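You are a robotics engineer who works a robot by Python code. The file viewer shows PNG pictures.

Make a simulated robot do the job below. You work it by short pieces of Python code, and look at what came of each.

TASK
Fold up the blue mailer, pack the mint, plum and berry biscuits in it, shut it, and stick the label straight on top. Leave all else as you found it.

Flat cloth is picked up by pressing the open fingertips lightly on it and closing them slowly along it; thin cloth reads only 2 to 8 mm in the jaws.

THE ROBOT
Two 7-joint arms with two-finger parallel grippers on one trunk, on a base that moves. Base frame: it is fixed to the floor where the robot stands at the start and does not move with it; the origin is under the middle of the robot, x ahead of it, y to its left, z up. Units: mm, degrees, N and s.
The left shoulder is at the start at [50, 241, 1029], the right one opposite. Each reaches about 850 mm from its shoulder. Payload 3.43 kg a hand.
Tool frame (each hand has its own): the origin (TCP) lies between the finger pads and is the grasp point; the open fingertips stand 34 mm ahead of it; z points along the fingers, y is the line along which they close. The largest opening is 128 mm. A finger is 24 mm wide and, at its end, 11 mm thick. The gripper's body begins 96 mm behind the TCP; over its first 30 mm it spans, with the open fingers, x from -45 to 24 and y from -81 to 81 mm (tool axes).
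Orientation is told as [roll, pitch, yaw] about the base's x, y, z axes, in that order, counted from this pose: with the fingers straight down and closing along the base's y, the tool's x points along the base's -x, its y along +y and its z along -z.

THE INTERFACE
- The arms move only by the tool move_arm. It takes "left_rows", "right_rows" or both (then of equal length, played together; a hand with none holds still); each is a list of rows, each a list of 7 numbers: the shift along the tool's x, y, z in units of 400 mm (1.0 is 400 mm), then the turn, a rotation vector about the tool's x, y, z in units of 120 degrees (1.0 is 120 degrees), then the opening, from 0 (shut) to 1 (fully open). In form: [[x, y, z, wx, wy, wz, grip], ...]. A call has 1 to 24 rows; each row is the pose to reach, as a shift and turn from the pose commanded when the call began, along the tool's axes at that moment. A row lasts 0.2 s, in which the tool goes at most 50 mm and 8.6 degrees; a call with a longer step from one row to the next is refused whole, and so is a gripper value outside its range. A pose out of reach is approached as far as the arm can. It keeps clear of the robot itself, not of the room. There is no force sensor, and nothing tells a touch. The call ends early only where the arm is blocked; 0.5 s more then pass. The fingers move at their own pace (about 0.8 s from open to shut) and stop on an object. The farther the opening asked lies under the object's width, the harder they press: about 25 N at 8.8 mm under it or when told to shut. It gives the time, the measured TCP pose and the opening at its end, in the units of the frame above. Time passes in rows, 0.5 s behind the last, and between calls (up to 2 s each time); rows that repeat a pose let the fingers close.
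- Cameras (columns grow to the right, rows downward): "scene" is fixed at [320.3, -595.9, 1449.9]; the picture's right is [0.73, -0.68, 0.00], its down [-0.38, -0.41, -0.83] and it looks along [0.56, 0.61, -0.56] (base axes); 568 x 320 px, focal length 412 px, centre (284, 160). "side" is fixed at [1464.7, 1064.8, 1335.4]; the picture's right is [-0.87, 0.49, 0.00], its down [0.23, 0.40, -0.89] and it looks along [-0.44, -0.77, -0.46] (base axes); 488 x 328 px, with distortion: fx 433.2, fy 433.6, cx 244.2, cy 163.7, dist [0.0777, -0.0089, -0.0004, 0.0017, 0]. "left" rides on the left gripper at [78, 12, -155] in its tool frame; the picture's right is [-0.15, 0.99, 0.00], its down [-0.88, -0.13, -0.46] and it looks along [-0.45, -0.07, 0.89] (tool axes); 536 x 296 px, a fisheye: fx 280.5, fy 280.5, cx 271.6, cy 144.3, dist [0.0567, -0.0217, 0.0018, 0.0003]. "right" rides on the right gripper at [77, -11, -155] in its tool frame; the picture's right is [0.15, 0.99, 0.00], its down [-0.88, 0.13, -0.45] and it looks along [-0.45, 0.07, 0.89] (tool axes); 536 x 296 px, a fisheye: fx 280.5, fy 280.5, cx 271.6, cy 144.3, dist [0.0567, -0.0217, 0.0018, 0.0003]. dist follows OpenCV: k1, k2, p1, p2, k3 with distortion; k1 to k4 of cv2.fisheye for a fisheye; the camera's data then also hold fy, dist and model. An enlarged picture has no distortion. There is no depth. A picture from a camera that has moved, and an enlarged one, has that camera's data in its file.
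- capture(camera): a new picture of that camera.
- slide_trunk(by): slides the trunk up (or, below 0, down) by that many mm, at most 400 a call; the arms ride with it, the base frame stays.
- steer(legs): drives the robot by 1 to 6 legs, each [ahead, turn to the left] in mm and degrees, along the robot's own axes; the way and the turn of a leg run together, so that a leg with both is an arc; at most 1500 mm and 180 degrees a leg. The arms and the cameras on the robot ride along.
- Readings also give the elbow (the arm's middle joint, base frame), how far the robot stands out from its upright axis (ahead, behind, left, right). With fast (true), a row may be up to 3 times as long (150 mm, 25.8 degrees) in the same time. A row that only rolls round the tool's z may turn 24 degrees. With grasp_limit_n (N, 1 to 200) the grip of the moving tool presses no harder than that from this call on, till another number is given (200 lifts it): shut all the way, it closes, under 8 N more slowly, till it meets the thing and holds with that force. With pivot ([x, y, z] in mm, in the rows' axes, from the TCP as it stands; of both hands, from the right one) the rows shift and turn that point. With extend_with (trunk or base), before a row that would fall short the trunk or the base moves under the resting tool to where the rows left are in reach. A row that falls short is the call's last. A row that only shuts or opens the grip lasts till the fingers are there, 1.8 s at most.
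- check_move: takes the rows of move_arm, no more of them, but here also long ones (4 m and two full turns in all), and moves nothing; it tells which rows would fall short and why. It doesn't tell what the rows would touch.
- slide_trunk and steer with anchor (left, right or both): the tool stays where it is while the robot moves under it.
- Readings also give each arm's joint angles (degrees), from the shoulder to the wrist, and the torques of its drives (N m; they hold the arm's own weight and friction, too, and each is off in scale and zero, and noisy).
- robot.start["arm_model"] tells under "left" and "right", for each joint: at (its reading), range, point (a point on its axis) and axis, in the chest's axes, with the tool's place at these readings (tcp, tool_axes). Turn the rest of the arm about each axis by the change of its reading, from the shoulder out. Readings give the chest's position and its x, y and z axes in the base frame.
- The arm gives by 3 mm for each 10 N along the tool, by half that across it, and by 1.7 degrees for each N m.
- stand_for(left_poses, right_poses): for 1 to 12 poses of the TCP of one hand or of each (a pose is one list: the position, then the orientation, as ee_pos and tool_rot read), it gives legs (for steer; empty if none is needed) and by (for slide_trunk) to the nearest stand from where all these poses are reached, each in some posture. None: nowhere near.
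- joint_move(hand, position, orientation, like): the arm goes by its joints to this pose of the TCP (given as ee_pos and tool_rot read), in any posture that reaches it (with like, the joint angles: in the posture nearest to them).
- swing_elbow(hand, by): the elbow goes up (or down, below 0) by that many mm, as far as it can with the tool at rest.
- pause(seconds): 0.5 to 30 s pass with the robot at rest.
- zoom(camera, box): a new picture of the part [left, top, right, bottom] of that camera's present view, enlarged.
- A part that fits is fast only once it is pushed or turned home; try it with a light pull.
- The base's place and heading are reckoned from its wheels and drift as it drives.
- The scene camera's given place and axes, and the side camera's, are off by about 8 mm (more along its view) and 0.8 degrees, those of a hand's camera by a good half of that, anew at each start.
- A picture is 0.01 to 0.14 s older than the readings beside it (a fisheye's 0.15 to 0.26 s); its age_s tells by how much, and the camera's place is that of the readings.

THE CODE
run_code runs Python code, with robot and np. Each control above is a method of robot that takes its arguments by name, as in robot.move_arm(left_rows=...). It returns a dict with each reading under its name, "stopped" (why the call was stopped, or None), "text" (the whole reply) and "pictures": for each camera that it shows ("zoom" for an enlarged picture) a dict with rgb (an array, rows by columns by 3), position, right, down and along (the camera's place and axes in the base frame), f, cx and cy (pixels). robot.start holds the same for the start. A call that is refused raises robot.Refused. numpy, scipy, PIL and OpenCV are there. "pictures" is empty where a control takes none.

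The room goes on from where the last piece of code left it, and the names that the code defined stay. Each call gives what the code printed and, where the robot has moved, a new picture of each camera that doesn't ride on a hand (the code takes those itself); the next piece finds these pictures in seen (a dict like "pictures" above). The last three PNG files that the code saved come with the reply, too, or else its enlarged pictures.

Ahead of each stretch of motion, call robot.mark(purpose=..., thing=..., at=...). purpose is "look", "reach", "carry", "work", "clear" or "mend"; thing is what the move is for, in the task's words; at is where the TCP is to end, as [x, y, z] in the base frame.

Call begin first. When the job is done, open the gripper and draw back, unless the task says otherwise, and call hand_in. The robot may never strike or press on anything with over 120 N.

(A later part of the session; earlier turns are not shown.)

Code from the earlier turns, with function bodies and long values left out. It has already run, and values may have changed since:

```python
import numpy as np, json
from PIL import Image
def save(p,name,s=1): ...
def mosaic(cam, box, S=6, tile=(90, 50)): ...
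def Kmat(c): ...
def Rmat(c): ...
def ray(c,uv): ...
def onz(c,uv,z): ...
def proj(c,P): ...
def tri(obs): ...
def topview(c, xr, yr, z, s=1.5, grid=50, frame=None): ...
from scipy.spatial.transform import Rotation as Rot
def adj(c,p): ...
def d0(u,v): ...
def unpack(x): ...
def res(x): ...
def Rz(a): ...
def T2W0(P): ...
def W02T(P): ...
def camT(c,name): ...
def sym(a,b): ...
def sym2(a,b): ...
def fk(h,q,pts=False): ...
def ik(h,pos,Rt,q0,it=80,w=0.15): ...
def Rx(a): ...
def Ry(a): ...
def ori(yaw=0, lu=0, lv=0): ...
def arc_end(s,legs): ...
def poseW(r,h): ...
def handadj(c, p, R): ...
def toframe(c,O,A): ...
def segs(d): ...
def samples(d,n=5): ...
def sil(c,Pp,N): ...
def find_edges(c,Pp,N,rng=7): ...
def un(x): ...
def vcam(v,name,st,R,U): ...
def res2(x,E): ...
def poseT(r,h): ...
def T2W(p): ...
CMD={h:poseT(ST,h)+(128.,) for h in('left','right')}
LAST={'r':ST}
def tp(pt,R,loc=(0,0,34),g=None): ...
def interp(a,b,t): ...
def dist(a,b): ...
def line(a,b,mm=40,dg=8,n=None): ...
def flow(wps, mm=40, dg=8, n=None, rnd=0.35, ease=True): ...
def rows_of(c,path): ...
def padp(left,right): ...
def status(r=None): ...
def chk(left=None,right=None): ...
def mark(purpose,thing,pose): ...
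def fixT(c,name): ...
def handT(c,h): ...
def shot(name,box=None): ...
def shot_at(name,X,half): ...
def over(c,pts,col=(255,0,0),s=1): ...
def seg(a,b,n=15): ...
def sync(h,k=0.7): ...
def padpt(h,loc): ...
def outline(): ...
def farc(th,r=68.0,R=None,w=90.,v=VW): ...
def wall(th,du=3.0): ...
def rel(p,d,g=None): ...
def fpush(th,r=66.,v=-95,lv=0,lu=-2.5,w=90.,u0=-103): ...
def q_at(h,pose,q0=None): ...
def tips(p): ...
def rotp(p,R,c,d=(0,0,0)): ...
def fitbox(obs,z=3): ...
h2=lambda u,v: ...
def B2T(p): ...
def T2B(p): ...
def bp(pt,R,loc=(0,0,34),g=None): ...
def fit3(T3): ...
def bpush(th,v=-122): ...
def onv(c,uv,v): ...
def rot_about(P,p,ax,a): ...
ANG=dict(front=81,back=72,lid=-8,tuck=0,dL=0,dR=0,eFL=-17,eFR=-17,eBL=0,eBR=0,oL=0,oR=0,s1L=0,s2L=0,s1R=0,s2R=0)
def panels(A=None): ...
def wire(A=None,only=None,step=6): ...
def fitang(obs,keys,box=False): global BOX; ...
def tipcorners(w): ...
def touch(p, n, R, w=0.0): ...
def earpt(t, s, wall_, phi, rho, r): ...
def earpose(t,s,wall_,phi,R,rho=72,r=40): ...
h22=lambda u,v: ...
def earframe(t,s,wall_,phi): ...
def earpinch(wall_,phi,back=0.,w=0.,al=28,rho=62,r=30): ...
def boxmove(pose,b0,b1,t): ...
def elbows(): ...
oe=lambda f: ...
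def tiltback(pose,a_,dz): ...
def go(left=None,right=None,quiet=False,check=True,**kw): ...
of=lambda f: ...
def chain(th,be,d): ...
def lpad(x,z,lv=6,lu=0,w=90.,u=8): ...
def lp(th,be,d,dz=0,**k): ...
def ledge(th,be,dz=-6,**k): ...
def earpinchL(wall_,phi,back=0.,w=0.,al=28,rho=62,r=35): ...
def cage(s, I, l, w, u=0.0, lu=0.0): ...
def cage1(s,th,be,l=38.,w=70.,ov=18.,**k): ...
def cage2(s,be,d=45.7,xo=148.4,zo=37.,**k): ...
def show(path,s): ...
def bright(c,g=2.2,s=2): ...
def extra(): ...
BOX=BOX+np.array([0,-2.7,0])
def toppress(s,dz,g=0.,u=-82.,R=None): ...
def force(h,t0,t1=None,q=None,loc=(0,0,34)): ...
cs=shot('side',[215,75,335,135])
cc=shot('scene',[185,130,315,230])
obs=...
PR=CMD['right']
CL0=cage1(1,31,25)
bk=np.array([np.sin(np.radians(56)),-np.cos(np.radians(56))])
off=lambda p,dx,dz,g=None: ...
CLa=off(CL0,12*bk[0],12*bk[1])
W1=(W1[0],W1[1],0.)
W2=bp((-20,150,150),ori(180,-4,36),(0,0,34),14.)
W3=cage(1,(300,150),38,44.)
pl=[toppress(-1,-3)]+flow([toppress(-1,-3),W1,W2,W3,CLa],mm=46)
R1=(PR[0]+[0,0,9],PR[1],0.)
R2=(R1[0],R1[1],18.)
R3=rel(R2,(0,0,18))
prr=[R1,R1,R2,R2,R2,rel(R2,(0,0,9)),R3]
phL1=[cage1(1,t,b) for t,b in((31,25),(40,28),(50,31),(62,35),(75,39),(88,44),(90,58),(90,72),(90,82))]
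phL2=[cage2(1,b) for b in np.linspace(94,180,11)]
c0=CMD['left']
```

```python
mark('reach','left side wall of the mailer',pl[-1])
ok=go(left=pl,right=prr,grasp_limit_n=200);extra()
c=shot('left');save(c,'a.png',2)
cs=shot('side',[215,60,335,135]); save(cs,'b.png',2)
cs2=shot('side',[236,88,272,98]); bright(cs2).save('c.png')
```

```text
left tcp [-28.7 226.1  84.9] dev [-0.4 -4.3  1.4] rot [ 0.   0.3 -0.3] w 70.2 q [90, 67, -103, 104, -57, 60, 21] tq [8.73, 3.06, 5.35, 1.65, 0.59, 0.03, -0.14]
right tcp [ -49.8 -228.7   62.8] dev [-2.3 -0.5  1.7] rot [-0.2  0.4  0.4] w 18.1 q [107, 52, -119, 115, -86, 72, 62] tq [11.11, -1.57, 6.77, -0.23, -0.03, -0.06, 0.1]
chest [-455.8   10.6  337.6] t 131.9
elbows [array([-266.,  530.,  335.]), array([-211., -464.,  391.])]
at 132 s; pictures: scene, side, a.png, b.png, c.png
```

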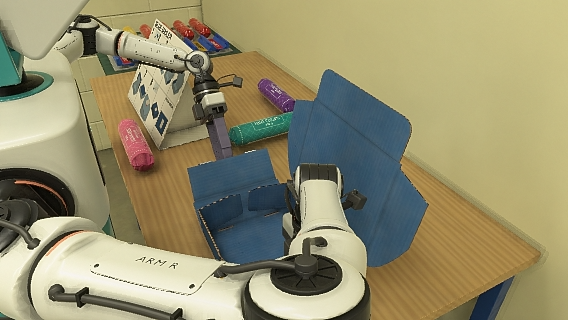

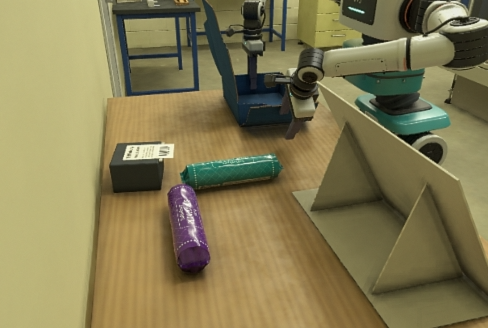

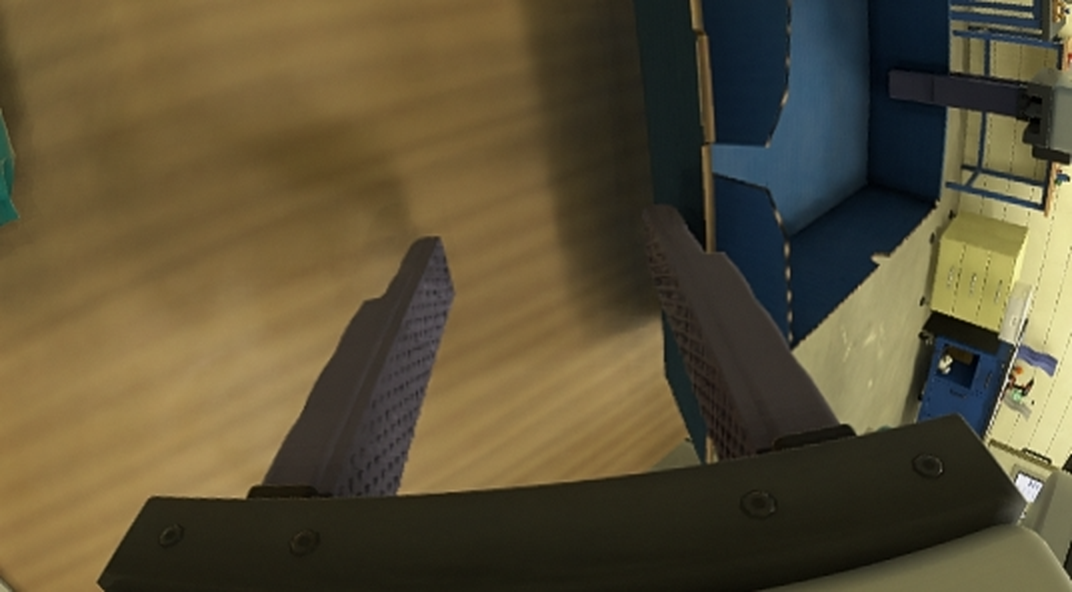

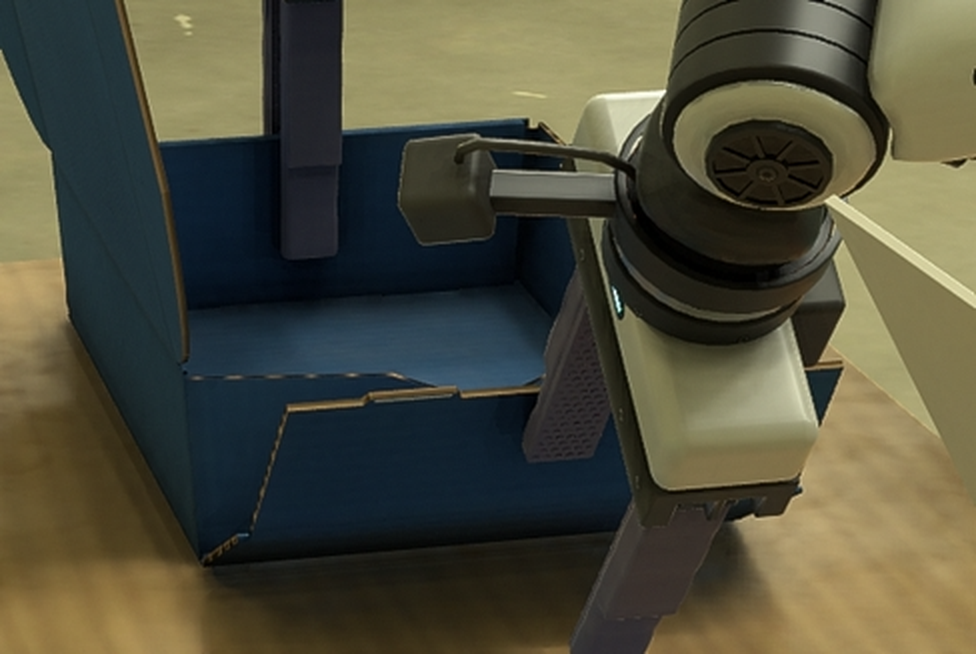

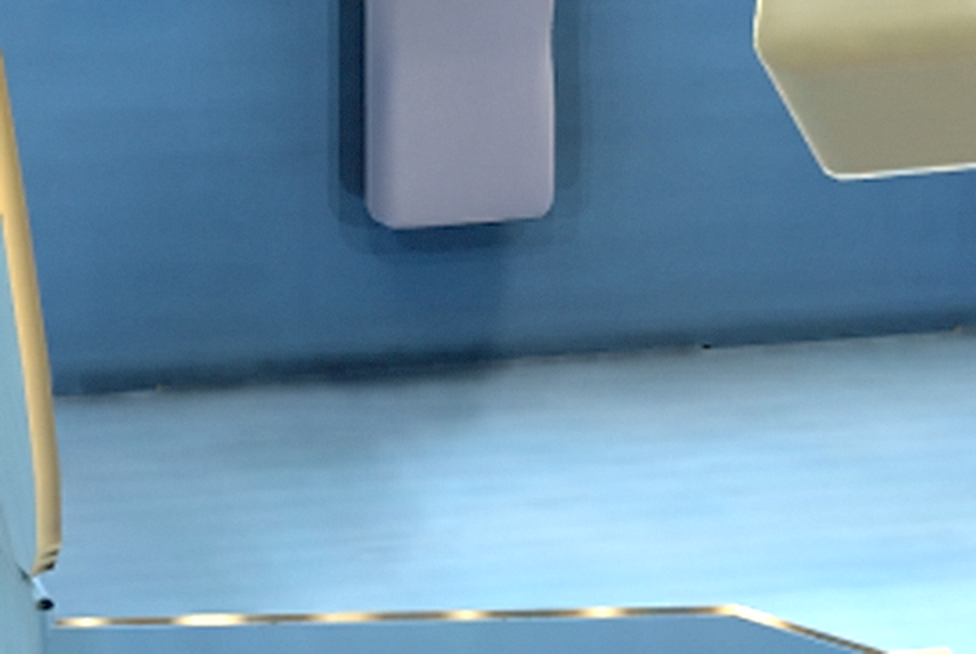

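```python
PR=CMD['right'];Rs=(PR[0]+[-1,0,0],PR[1],0.)
mark('work','left side wall of the mailer',phL1[-1])
ok=go(left=[CMD['left']]*2+phL1[:5],right=[Rs,Rs,Rs,rel(Rs,(0,0,-3))]);extra()
c=shot('left');save(c,'a.png',2)
cs=shot('side',[215,40,335,135]); save(cs,'b.png',2)
cc=shot('scene',[170,120,330,260]); save(cc,'c.png',2)
```

```text
left tcp [-33.9 114.  132.6] dev [-0.8 -0.7 -0.5] rot [ 0.3  0.4 -0.1] w 69.6 q [99, 54, -104, 111, -60, 54, 42] tq [8.79, 2.08, 5.61, 1.21, 0.61, -0.28, -0.22]
right tcp [ -50.7 -228.6   62.5] dev [-2.1 -0.3  4.4] rot [0.1 0.4 0.2] w 9.1 q [108, 52, -118, 115, -86, 73, 62] tq [8.88, -2.14, 5.9, -0.42, 0.15, -0.37, -0.03]
chest [-455.8   11.6  334.5] t 134.2
elbows [array([-211.,  493.,  358.]), array([-209., -464.,  384.])]
at 134 s; pictures: scene, side, a.png, b.png, c.png
```

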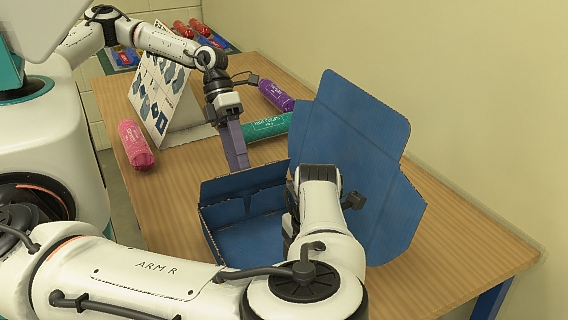

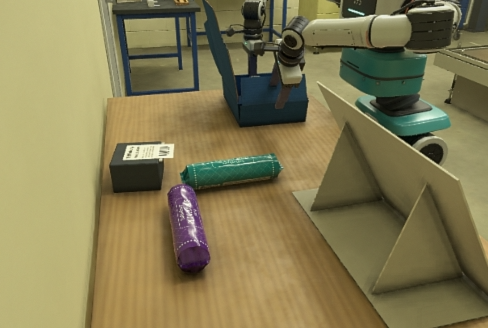

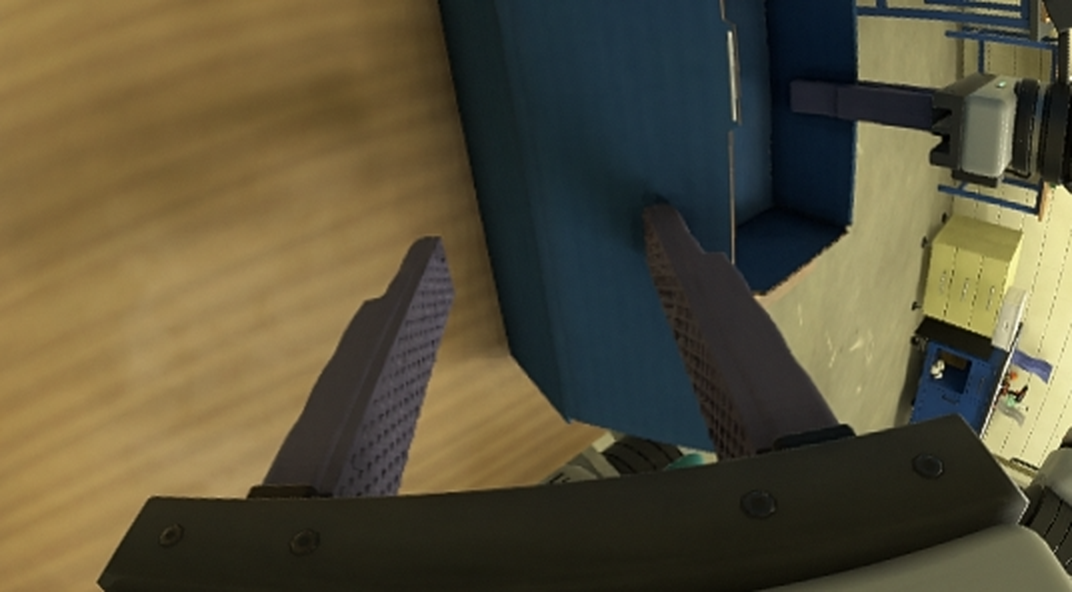

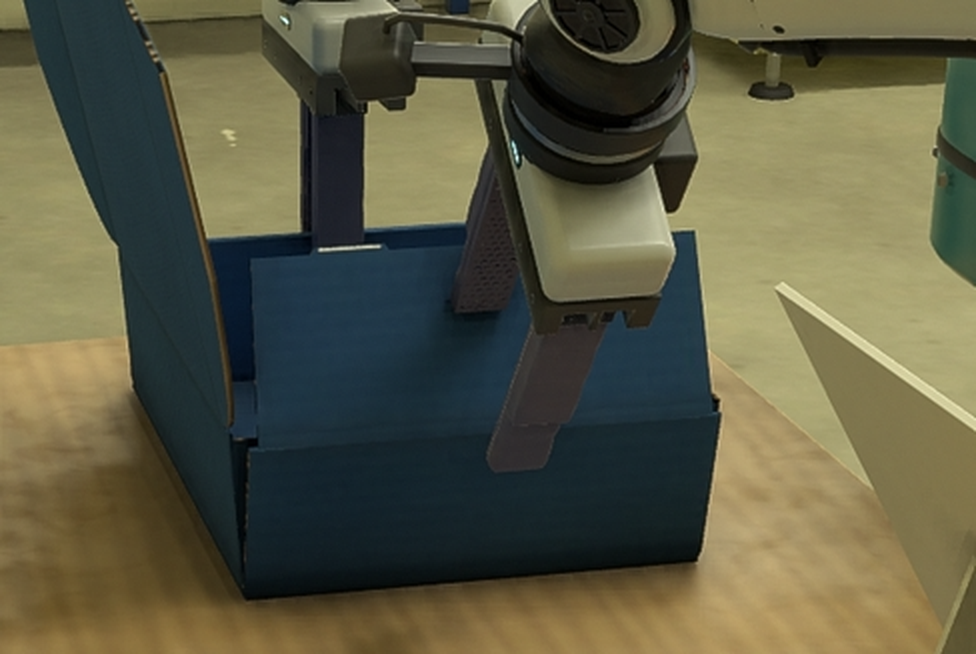

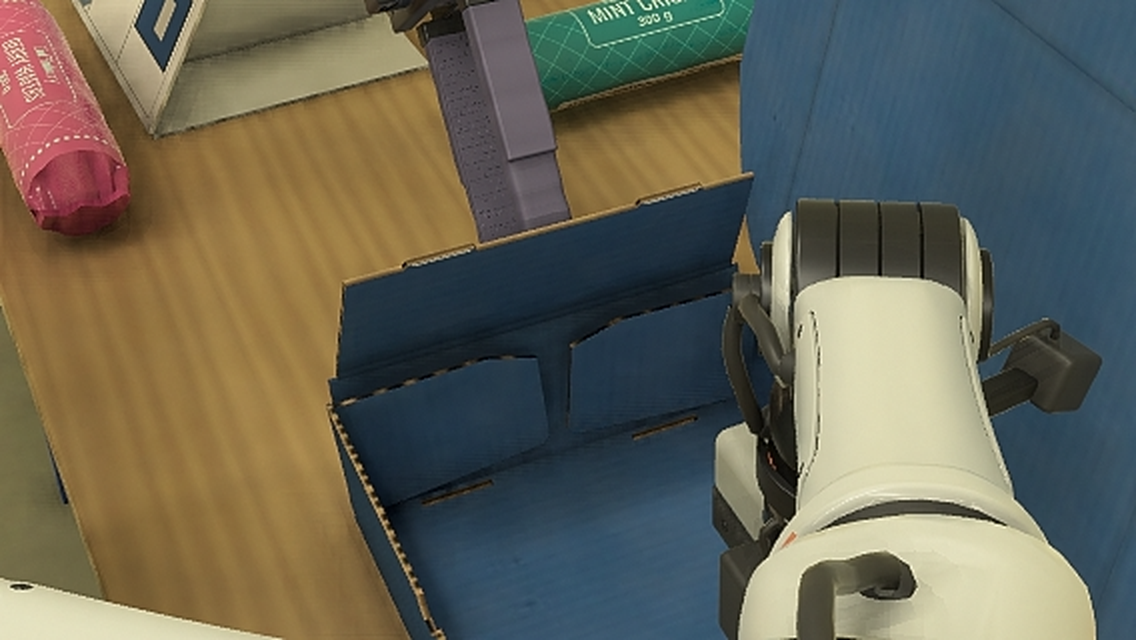

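```python
Le=(phL2[-1][0],phL2[-1][1],0.)
mark('work','left inner wall of the mailer',Le)
ok=go(left=phL1[5:]+phL2+[Le],grasp_limit_n=14);extra()
c=shot('left');save(c,'a.png',2)
cs=shot('side',[215,40,335,135]); save(cs,'b.png',2)
cc=shot('scene',[190,180,300,250]); bright(cc).save('c.png')
```

```text
left tcp [-36.5  55.   67.2] dev [-1.  -1.7  0.6] rot [-0.6  0.1  0.1] w 23.0 q [109, 16, -118, 101, -75, 65, 75] tq [10.27, 4.3, 3.58, -1.25, -0.31, 0.75, -0.06]
right tcp [ -50.2 -226.3   62.2] dev [-1.6  2.   4.1] rot [0.3 0.5 0.3] w 9.1 q [108, 53, -118, 116, -86, 73, 62] tq [9.3, -1.68, 4.84, -0.98, -0.24, 0.62, -0.02]
chest [-455.7   11.7  334.6] t 139.1
elbows [array([-120.,  321.,  424.]), array([-211., -465.,  386.])]
at 139 s; pictures: scene, side, a.png, b.png, c.png
```

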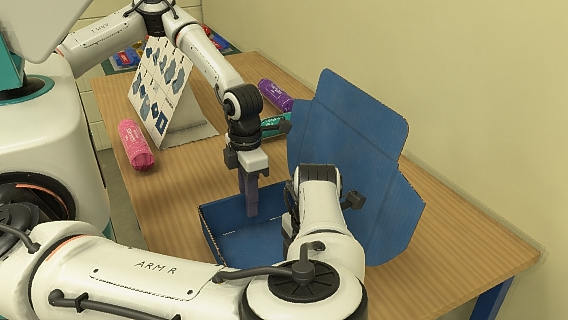

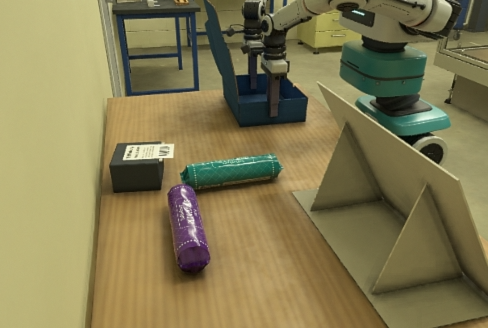

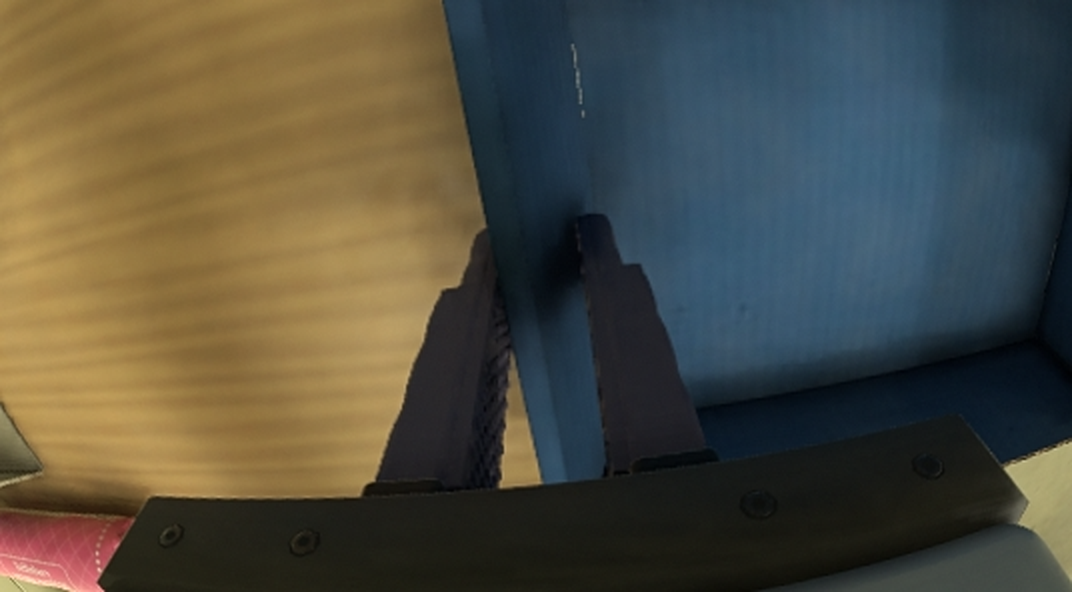

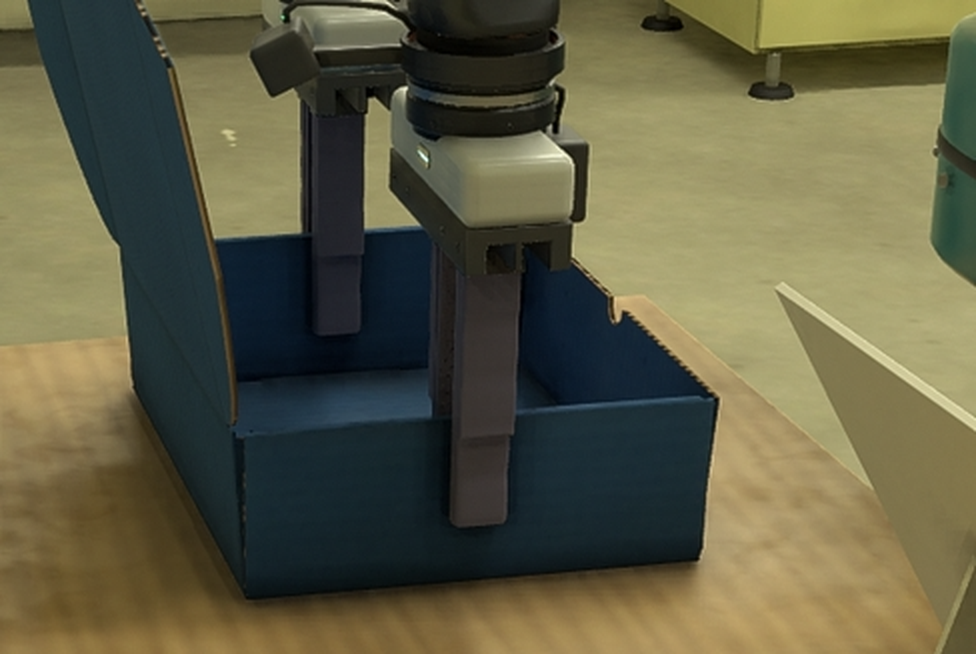

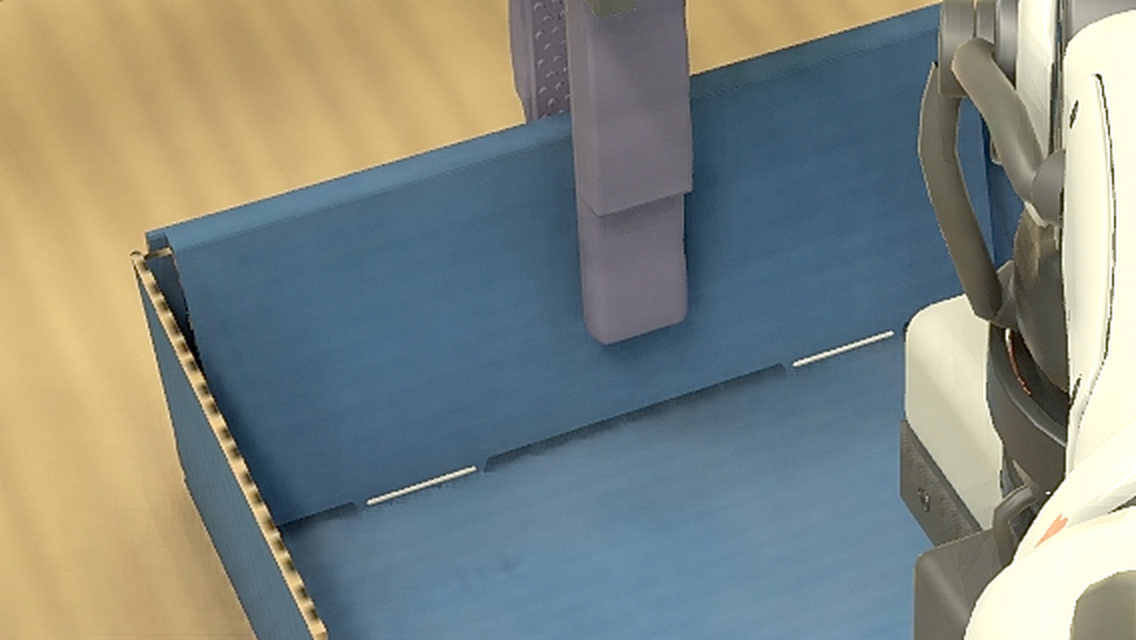

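```python
ok=go(left=[Le,Le],grasp_limit_n=200);extra()
cs=shot('side',[215,40,335,135]); save(cs,'b.png',2)
cc=shot('scene',[190,180,300,250]); bright(cc).save('c.png')
```

```text
left tcp [-36.2  55.4  67.3] dev [-0.7 -1.3  0.7] rot [-0.8  0.2  0.2] w 21.4 q [109, 16, -118, 101, -74, 65, 74] tq [10.33, 4.07, 3.55, -1.5, -0.04, 0.62, -0.12]
right tcp [ -50.2 -226.6   62.2] dev [-1.6  1.7  4.1] rot [0.3 0.5 0.2] w 9.1 q [108, 53, -118, 116, -86, 73, 62] tq [9.31, -2.04, 4.85, -0.5, -0.24, 0.52, -0.05]
chest [-455.8   11.8  334.6] t 139.6
elbows [array([-116.,  321.,  420.]), array([-211., -465.,  386.])]
at 140 s; pictures: scene, side, b.png, c.png
```

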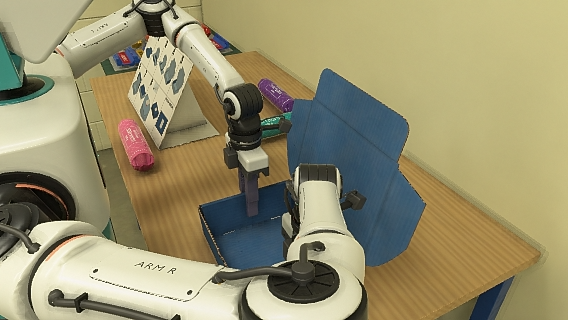

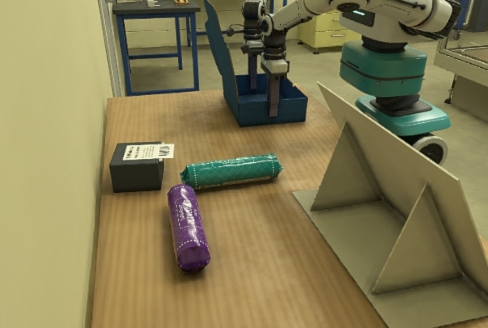

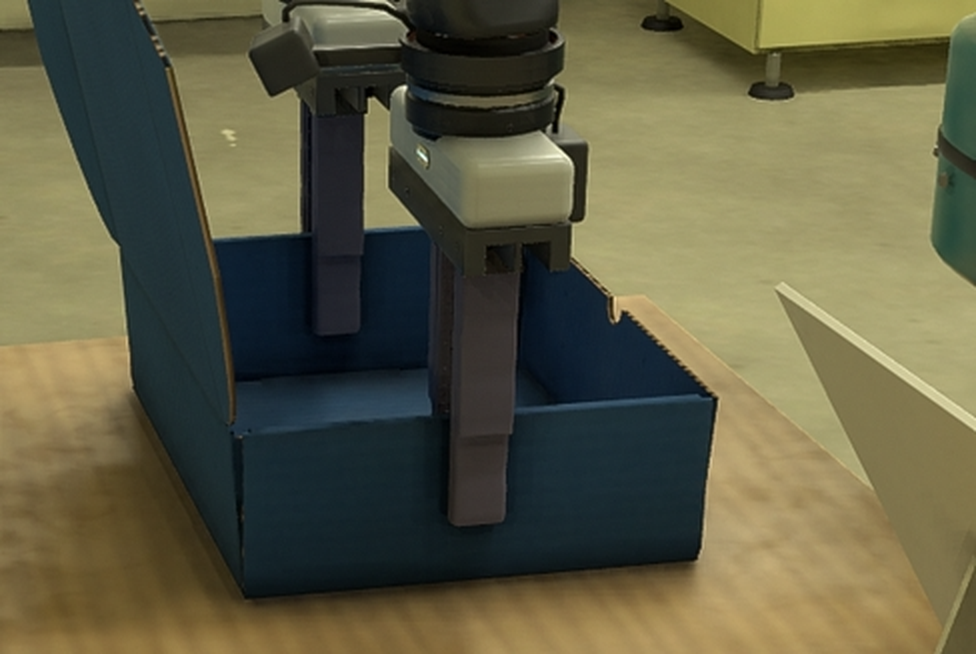

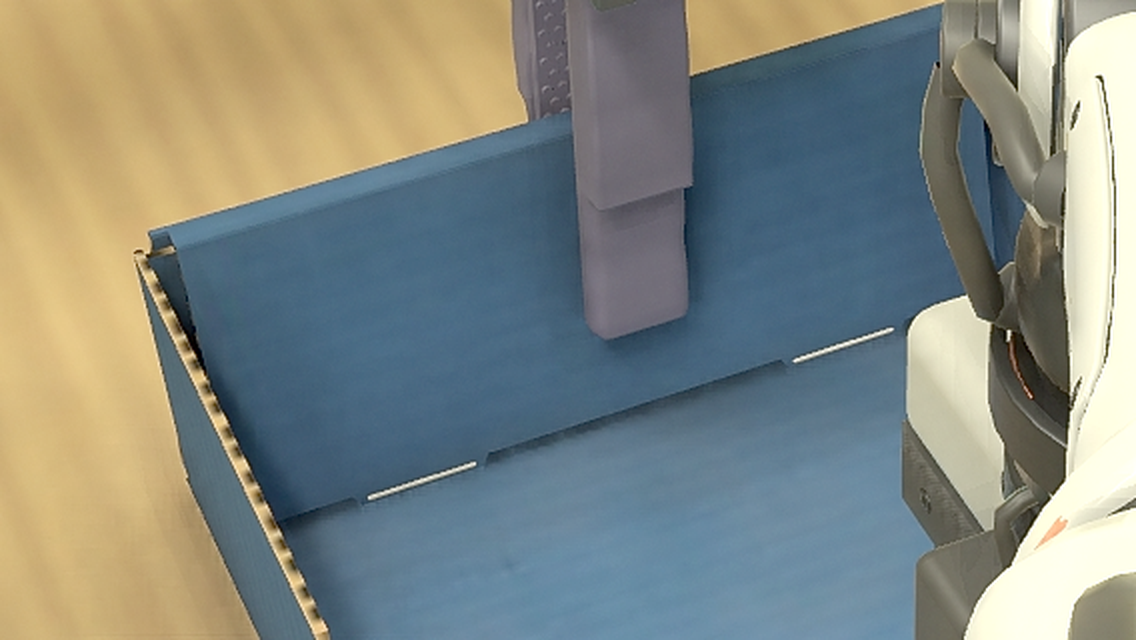

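```python
def lowg(w,z,xo=148.4,g=None,l=0.):
    p=cage(1,(xo-w,z),l,w);return (p[0],p[1],w if g is None else g)
pl=[lowg(31,33),lowg(33,24),lowg(34,14),lowg(34,8.5),lowg(22,8.5,g=0.),lowg(10,8.5,g=0.),lowg(8,8.5,g=0.)]
show(pl,1)
mark('work','left inner wall of the mailer',pl[-1])
ok=go(left=pl);extra()
cs=shot('side',[215,40,335,135]); save(cs,'b.png',2)
cc=shot('scene',[190,180,300,250]); bright(cc).save('c.png')
```

```text
[[0, 106, 33], [0, 117, 33], [0, 148, 33]] 31
[[0, 104, 24], [0, 115, 24], [0, 148, 24]] 33
[[0, 103, 14], [0, 114, 14], [0, 148, 14]] 34
[[0, 103, 8], [0, 114, 8], [0, 148, 8]] 34
[[0, 126, 8], [0, 137, 8], [0, 137, 8]] 0
[[0, 132, 8], [0, 143, 8], [0, 143, 8]] 0
[[0, 133, 8], [0, 144, 8], [0, 144, 8]] 0
left tcp [-36.5  55.4  43.4] dev [-1.  -2.3  0.9] rot [-1.2  0.2 -0.2] w 20.3 q [106, 16, -119, 100, -77, 62, 75] tq [9.77, 3.28, 2.72, 0.23, -0.08, 0.59, -0.21]
right tcp [ -50.4 -226.8   62.2] dev [-1.9  1.4  4.1] rot [0.  0.3 0.1] w 9.1 q [108, 53, -118, 116, -86, 73, 62] tq [9.06, -1.43, 5.2, -0.41, -0.13, 0.18, -0.06]
chest [-456.    11.9  334.6] t 141.5
elbows [array([-113.,  317.,  409.]), array([-211., -463.,  384.])]
at 142 s; pictures: scene, side, b.png, c.png
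```

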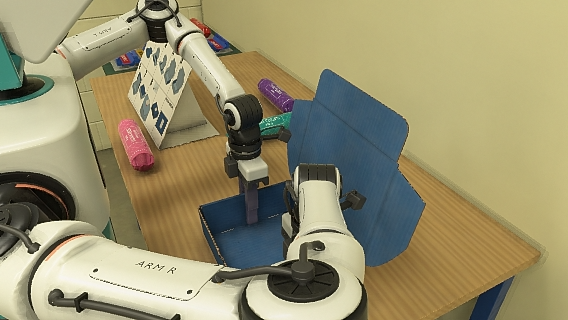

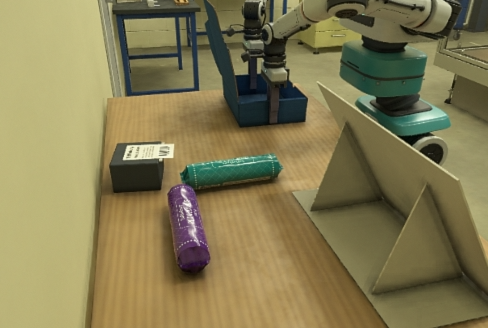

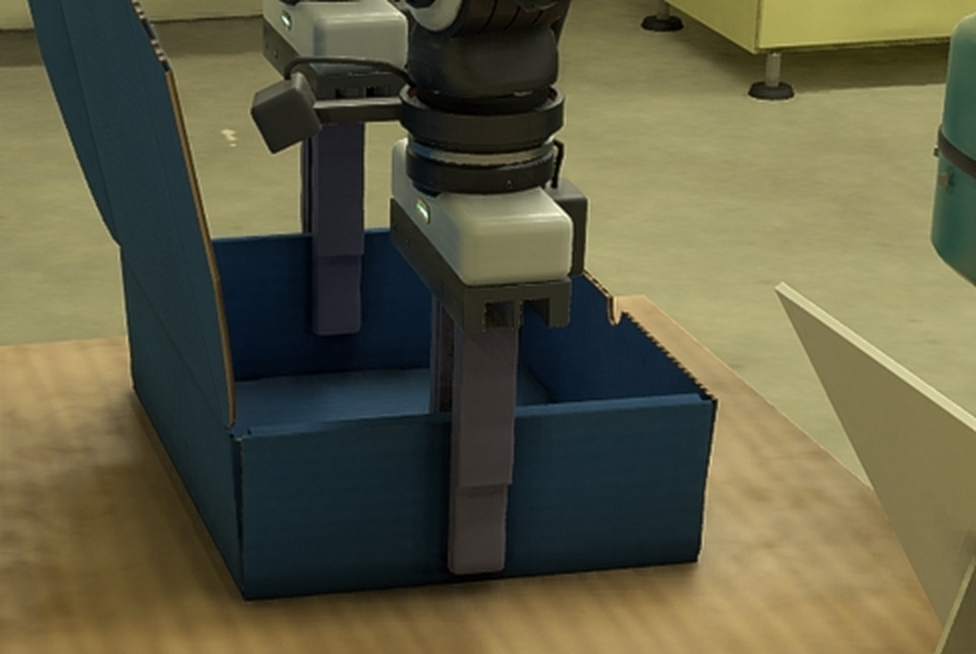

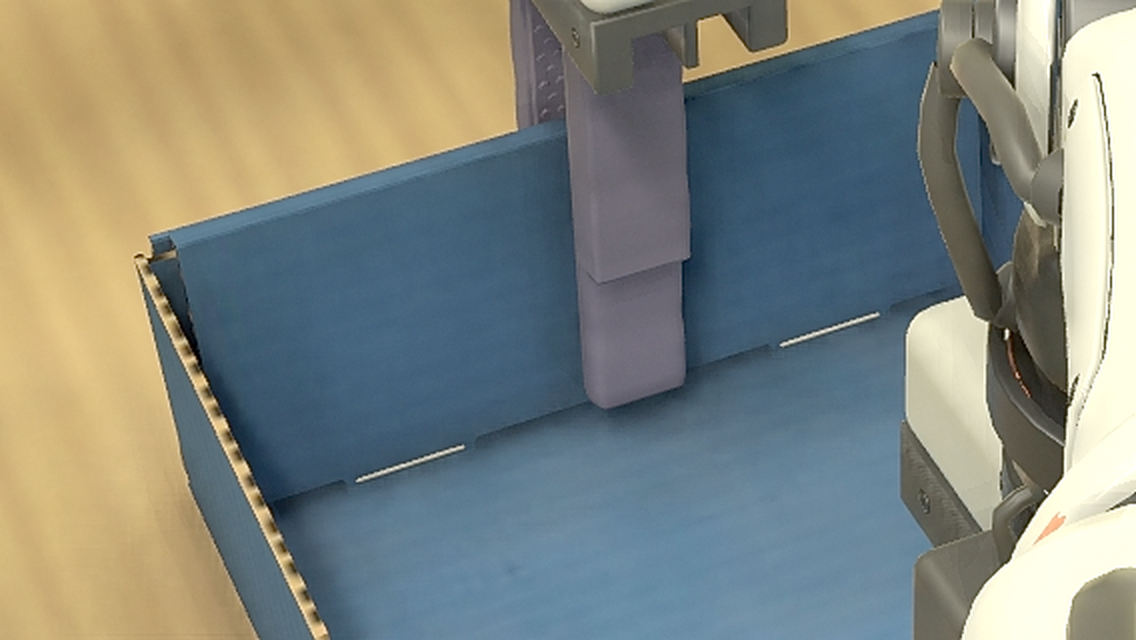

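```python
P0=CMD['left']
def rollp(P,a,dv,dz=0.):
    c=P[0]+P[1]@[0,0,34];ax=Rz(BOX[2])@np.array([1.,0,0])
    R=Rot.from_rotvec(-np.radians(a)*ax).as_matrix()
    return (c+R@(P[0]-c)+Rz(BOX[2])@np.array([0,dv,dz]),R@P[1],P[2])
pl=[rollp(P0,1.5,3,0.5),rollp(P0,3,6,1),rollp(P0,4,8,1.5)]
print(pl[-1][1][:,2])
ok=go(left=pl);extra()
cs=shot('side',[215,40,335,135]); save(cs,'b.png',2)
cc=shot('scene',[190,180,300,250]); bright(cc).save('c.png')
```

```text
[-0.00291107 -0.06969571 -0.99756405]
left tcp [-37.4  63.9  43.1] dev [-2.3 -4.1 -0.8] rot [ 2.2  0.3 -0.1] w 10.4 q [106, 18, -120, 102, -77, 62, 74] tq [10.47, 6.44, 1.75, -1.7, -0.18, 1.13, -0.21]
right tcp [ -50.4 -224.3   63.1] dev [-1.8  3.9  5. ] rot [0.1 0.3 0.2] w 9.1 q [108, 52, -118, 116, -86, 73, 62] tq [8.82, 1.19, 3.23, -1.88, -0.95, 1.64, -0.11]
chest [-456.    11.5  334.6] t 142.7
elbows [array([-117.,  330.,  407.]), array([-212., -465.,  385.])]
at 143 s; pictures: scene, side, b.png, c.png
```

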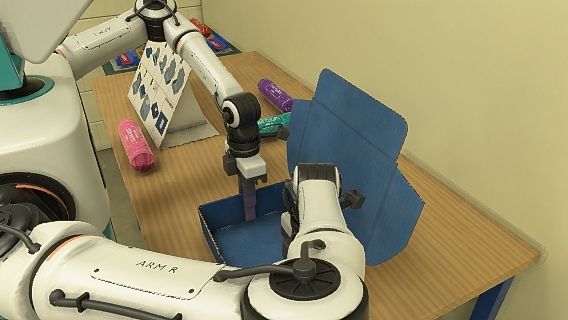

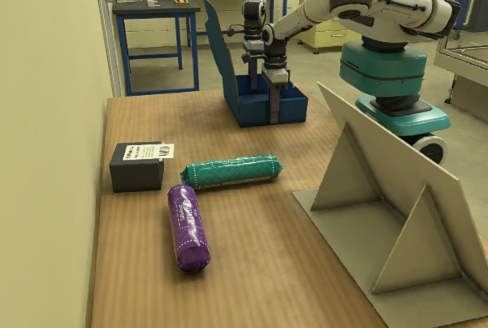

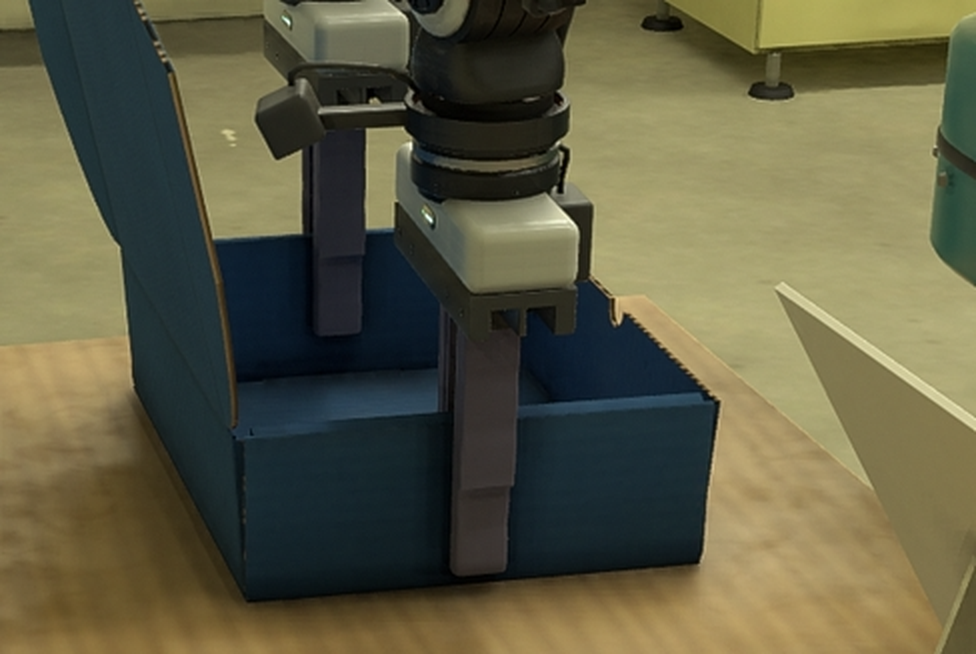

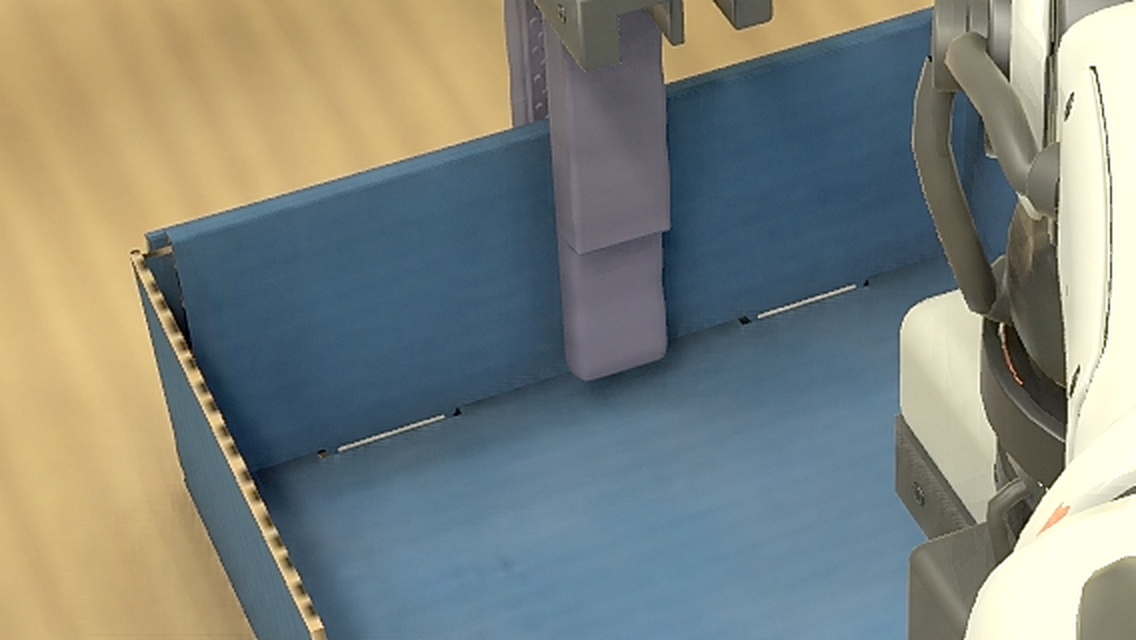

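```python
Lu=(np.array([-36.2,61.5,42.5]),P0[1],0.)
ok=go(left=[interp(CMD['left'],Lu,0.5),Lu]);extra()
r=LAST['r'];a=T2B(poseT(r,'right')[0]);b=T2B(poseT(r,'left')[0]);print(a,b)
cc=shot('scene',[190,180,300,250]); bright(cc).save('c.png')
cs=shot('side',[215,40,335,135]);Image.fromarray(over(cs,wire(only=['front','back','floor']),s=2)).save('a.png')
```

```text
left tcp [-36.   60.8  43.2] dev [ 0.2 -0.7  0.7] rot [-0.1  0.4  0.2] w 9.1 q [106, 16, -120, 101, -77, 63, 75] tq [8.49, 2.56, 3.0, -0.69, 0.33, 0.03, -0.34]
right tcp [ -51.  -227.3   62.1] dev [-2.5  0.9  4. ] rot [0.1 0.3 0.2] w 9.1 q [108, 52, -118, 116, -86, 73, 62] tq [9.14, -1.21, 4.4, -0.9, -0.31, 0.61, -0.03]
chest [-456.1   11.9  334.7] t 143.4
elbows [array([-114.,  322.,  410.]), array([-211., -463.,  386.])]
[  -3.58292509 -140.97444485   62.13910121] [ -0.59668674 147.4852965   43.23910121]
at 143 s; pictures: scene, side, c.png, a.png
```

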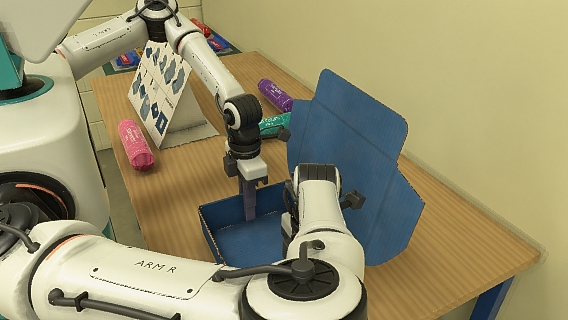

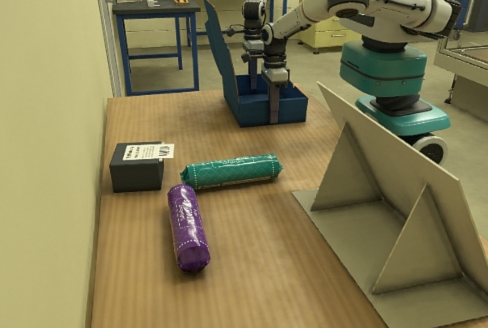

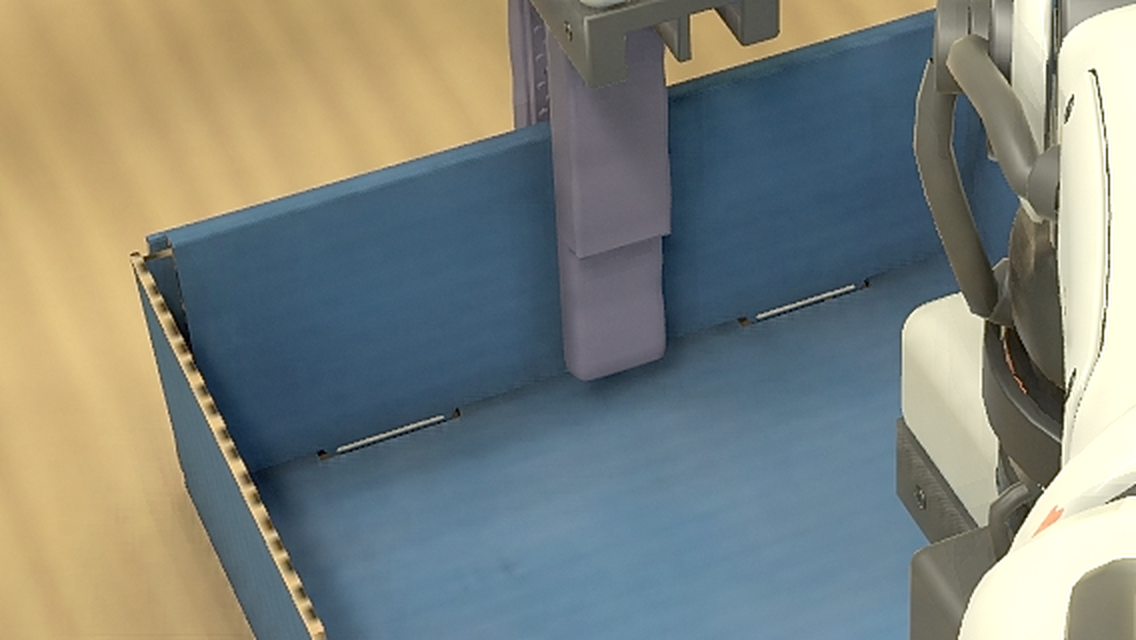

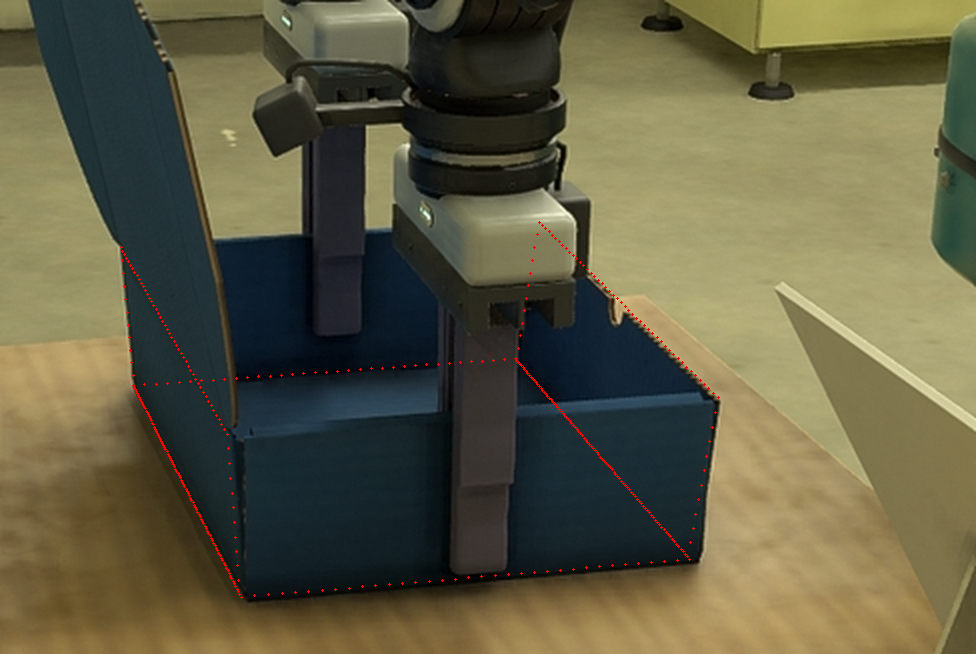

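```python
BOX=BOX+np.array([-1.2,3.8,0])
cs2=shot('side',[236,88,272,98]); bright(cs2).save('c.png')
PR=CMD['right']
R1=(PR[0]+[-1.5,0.5,2.5],PR[1],24.)
R2=rel(R1,(-8,0,72))
prr=[R1,R1]+flow([R1,R2,toppress(1,48),toppress(1,8)],mm=44)
for p in prr: print(T2B(p[0]+p[1]@[0,0,34]).round(0),round(p[2]))
chk(right=prr+[toppress(1,-17)])
print(q_at('right',toppress(1,0)))
```

```text
[  -1. -145.   27.] 24
[  -1. -145.   27.] 24
[  -4. -145.   51.] 24
[ -11. -135.   88.] 23
[-21. -96. 101.] 20
[-32. -54. 108.] 16
[-43. -12. 113.] 13
[-53.  30. 118.] 9
[-64.  72. 123.] 6
[-75. 114. 125.] 2
[-82. 143. 109.] 0
[-82. 143.  92.] 0
13 rows: every row is in reach
(array([  81.,   32.,  -88.,  133., -116.,   64.,  104.]), np.float64(0.0), 11)
at 143 s; pictures: scene, side, c.png
```

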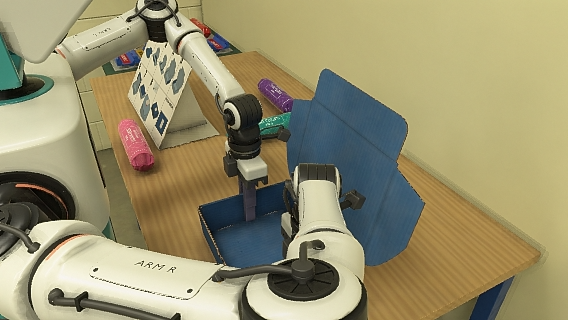

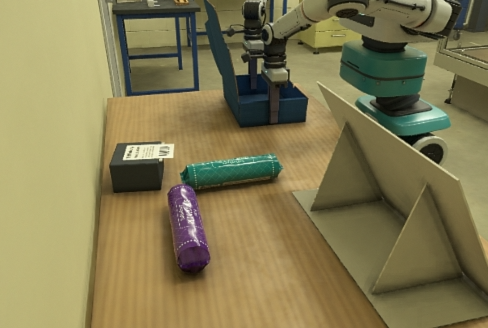

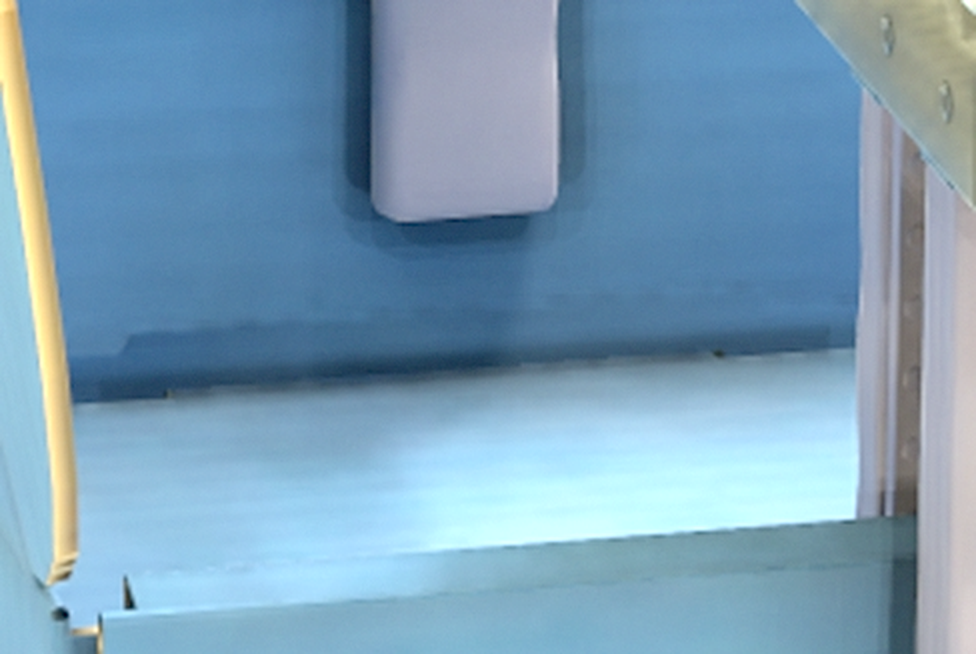

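```python
R2=rel(R1,(-8,0,88))
prr=[R1]+flow([R1,R2,toppress(1,48),toppress(1,8)],mm=44)
mark('reach','top of the left inner wall',prr[-1])
ok=go(right=prr);extra()
TQ0=LAST['r']['right_joint torques']
c=shot('right');save(c,'a.png',2)
cs=shot('side',[215,40,335,135]); save(cs,'b.png',2)
c=shot('right',[290,40,420,170]);bright(c,s=1.5).save('c.png')
```

```text
left tcp [-36.9  59.9  43.8] dev [-0.7 -1.6  1.3] rot [0.  0.1 0. ] w 9.1 q [106, 16, -120, 101, -78, 63, 75] tq [8.69, 2.61, 3.53, -1.01, 0.12, 0.08, -0.28]
right tcp [-127.4   45.1  123.3] dev [-1.5 -0.6  2.9] rot [0.3 0.1 0.3] w 0.1 q [105, 29, -108, 134, -112, 47, 113] tq [9.7, 0.14, 6.39, -0.32, -0.4, -0.38, 0.07]
chest [-457.7   11.6  336.6] t 146.1
elbows [array([-113.,  321.,  411.]), array([-136., -364.,  401.])]
at 146 s; pictures: scene, side, a.png, b.png, c.png
```

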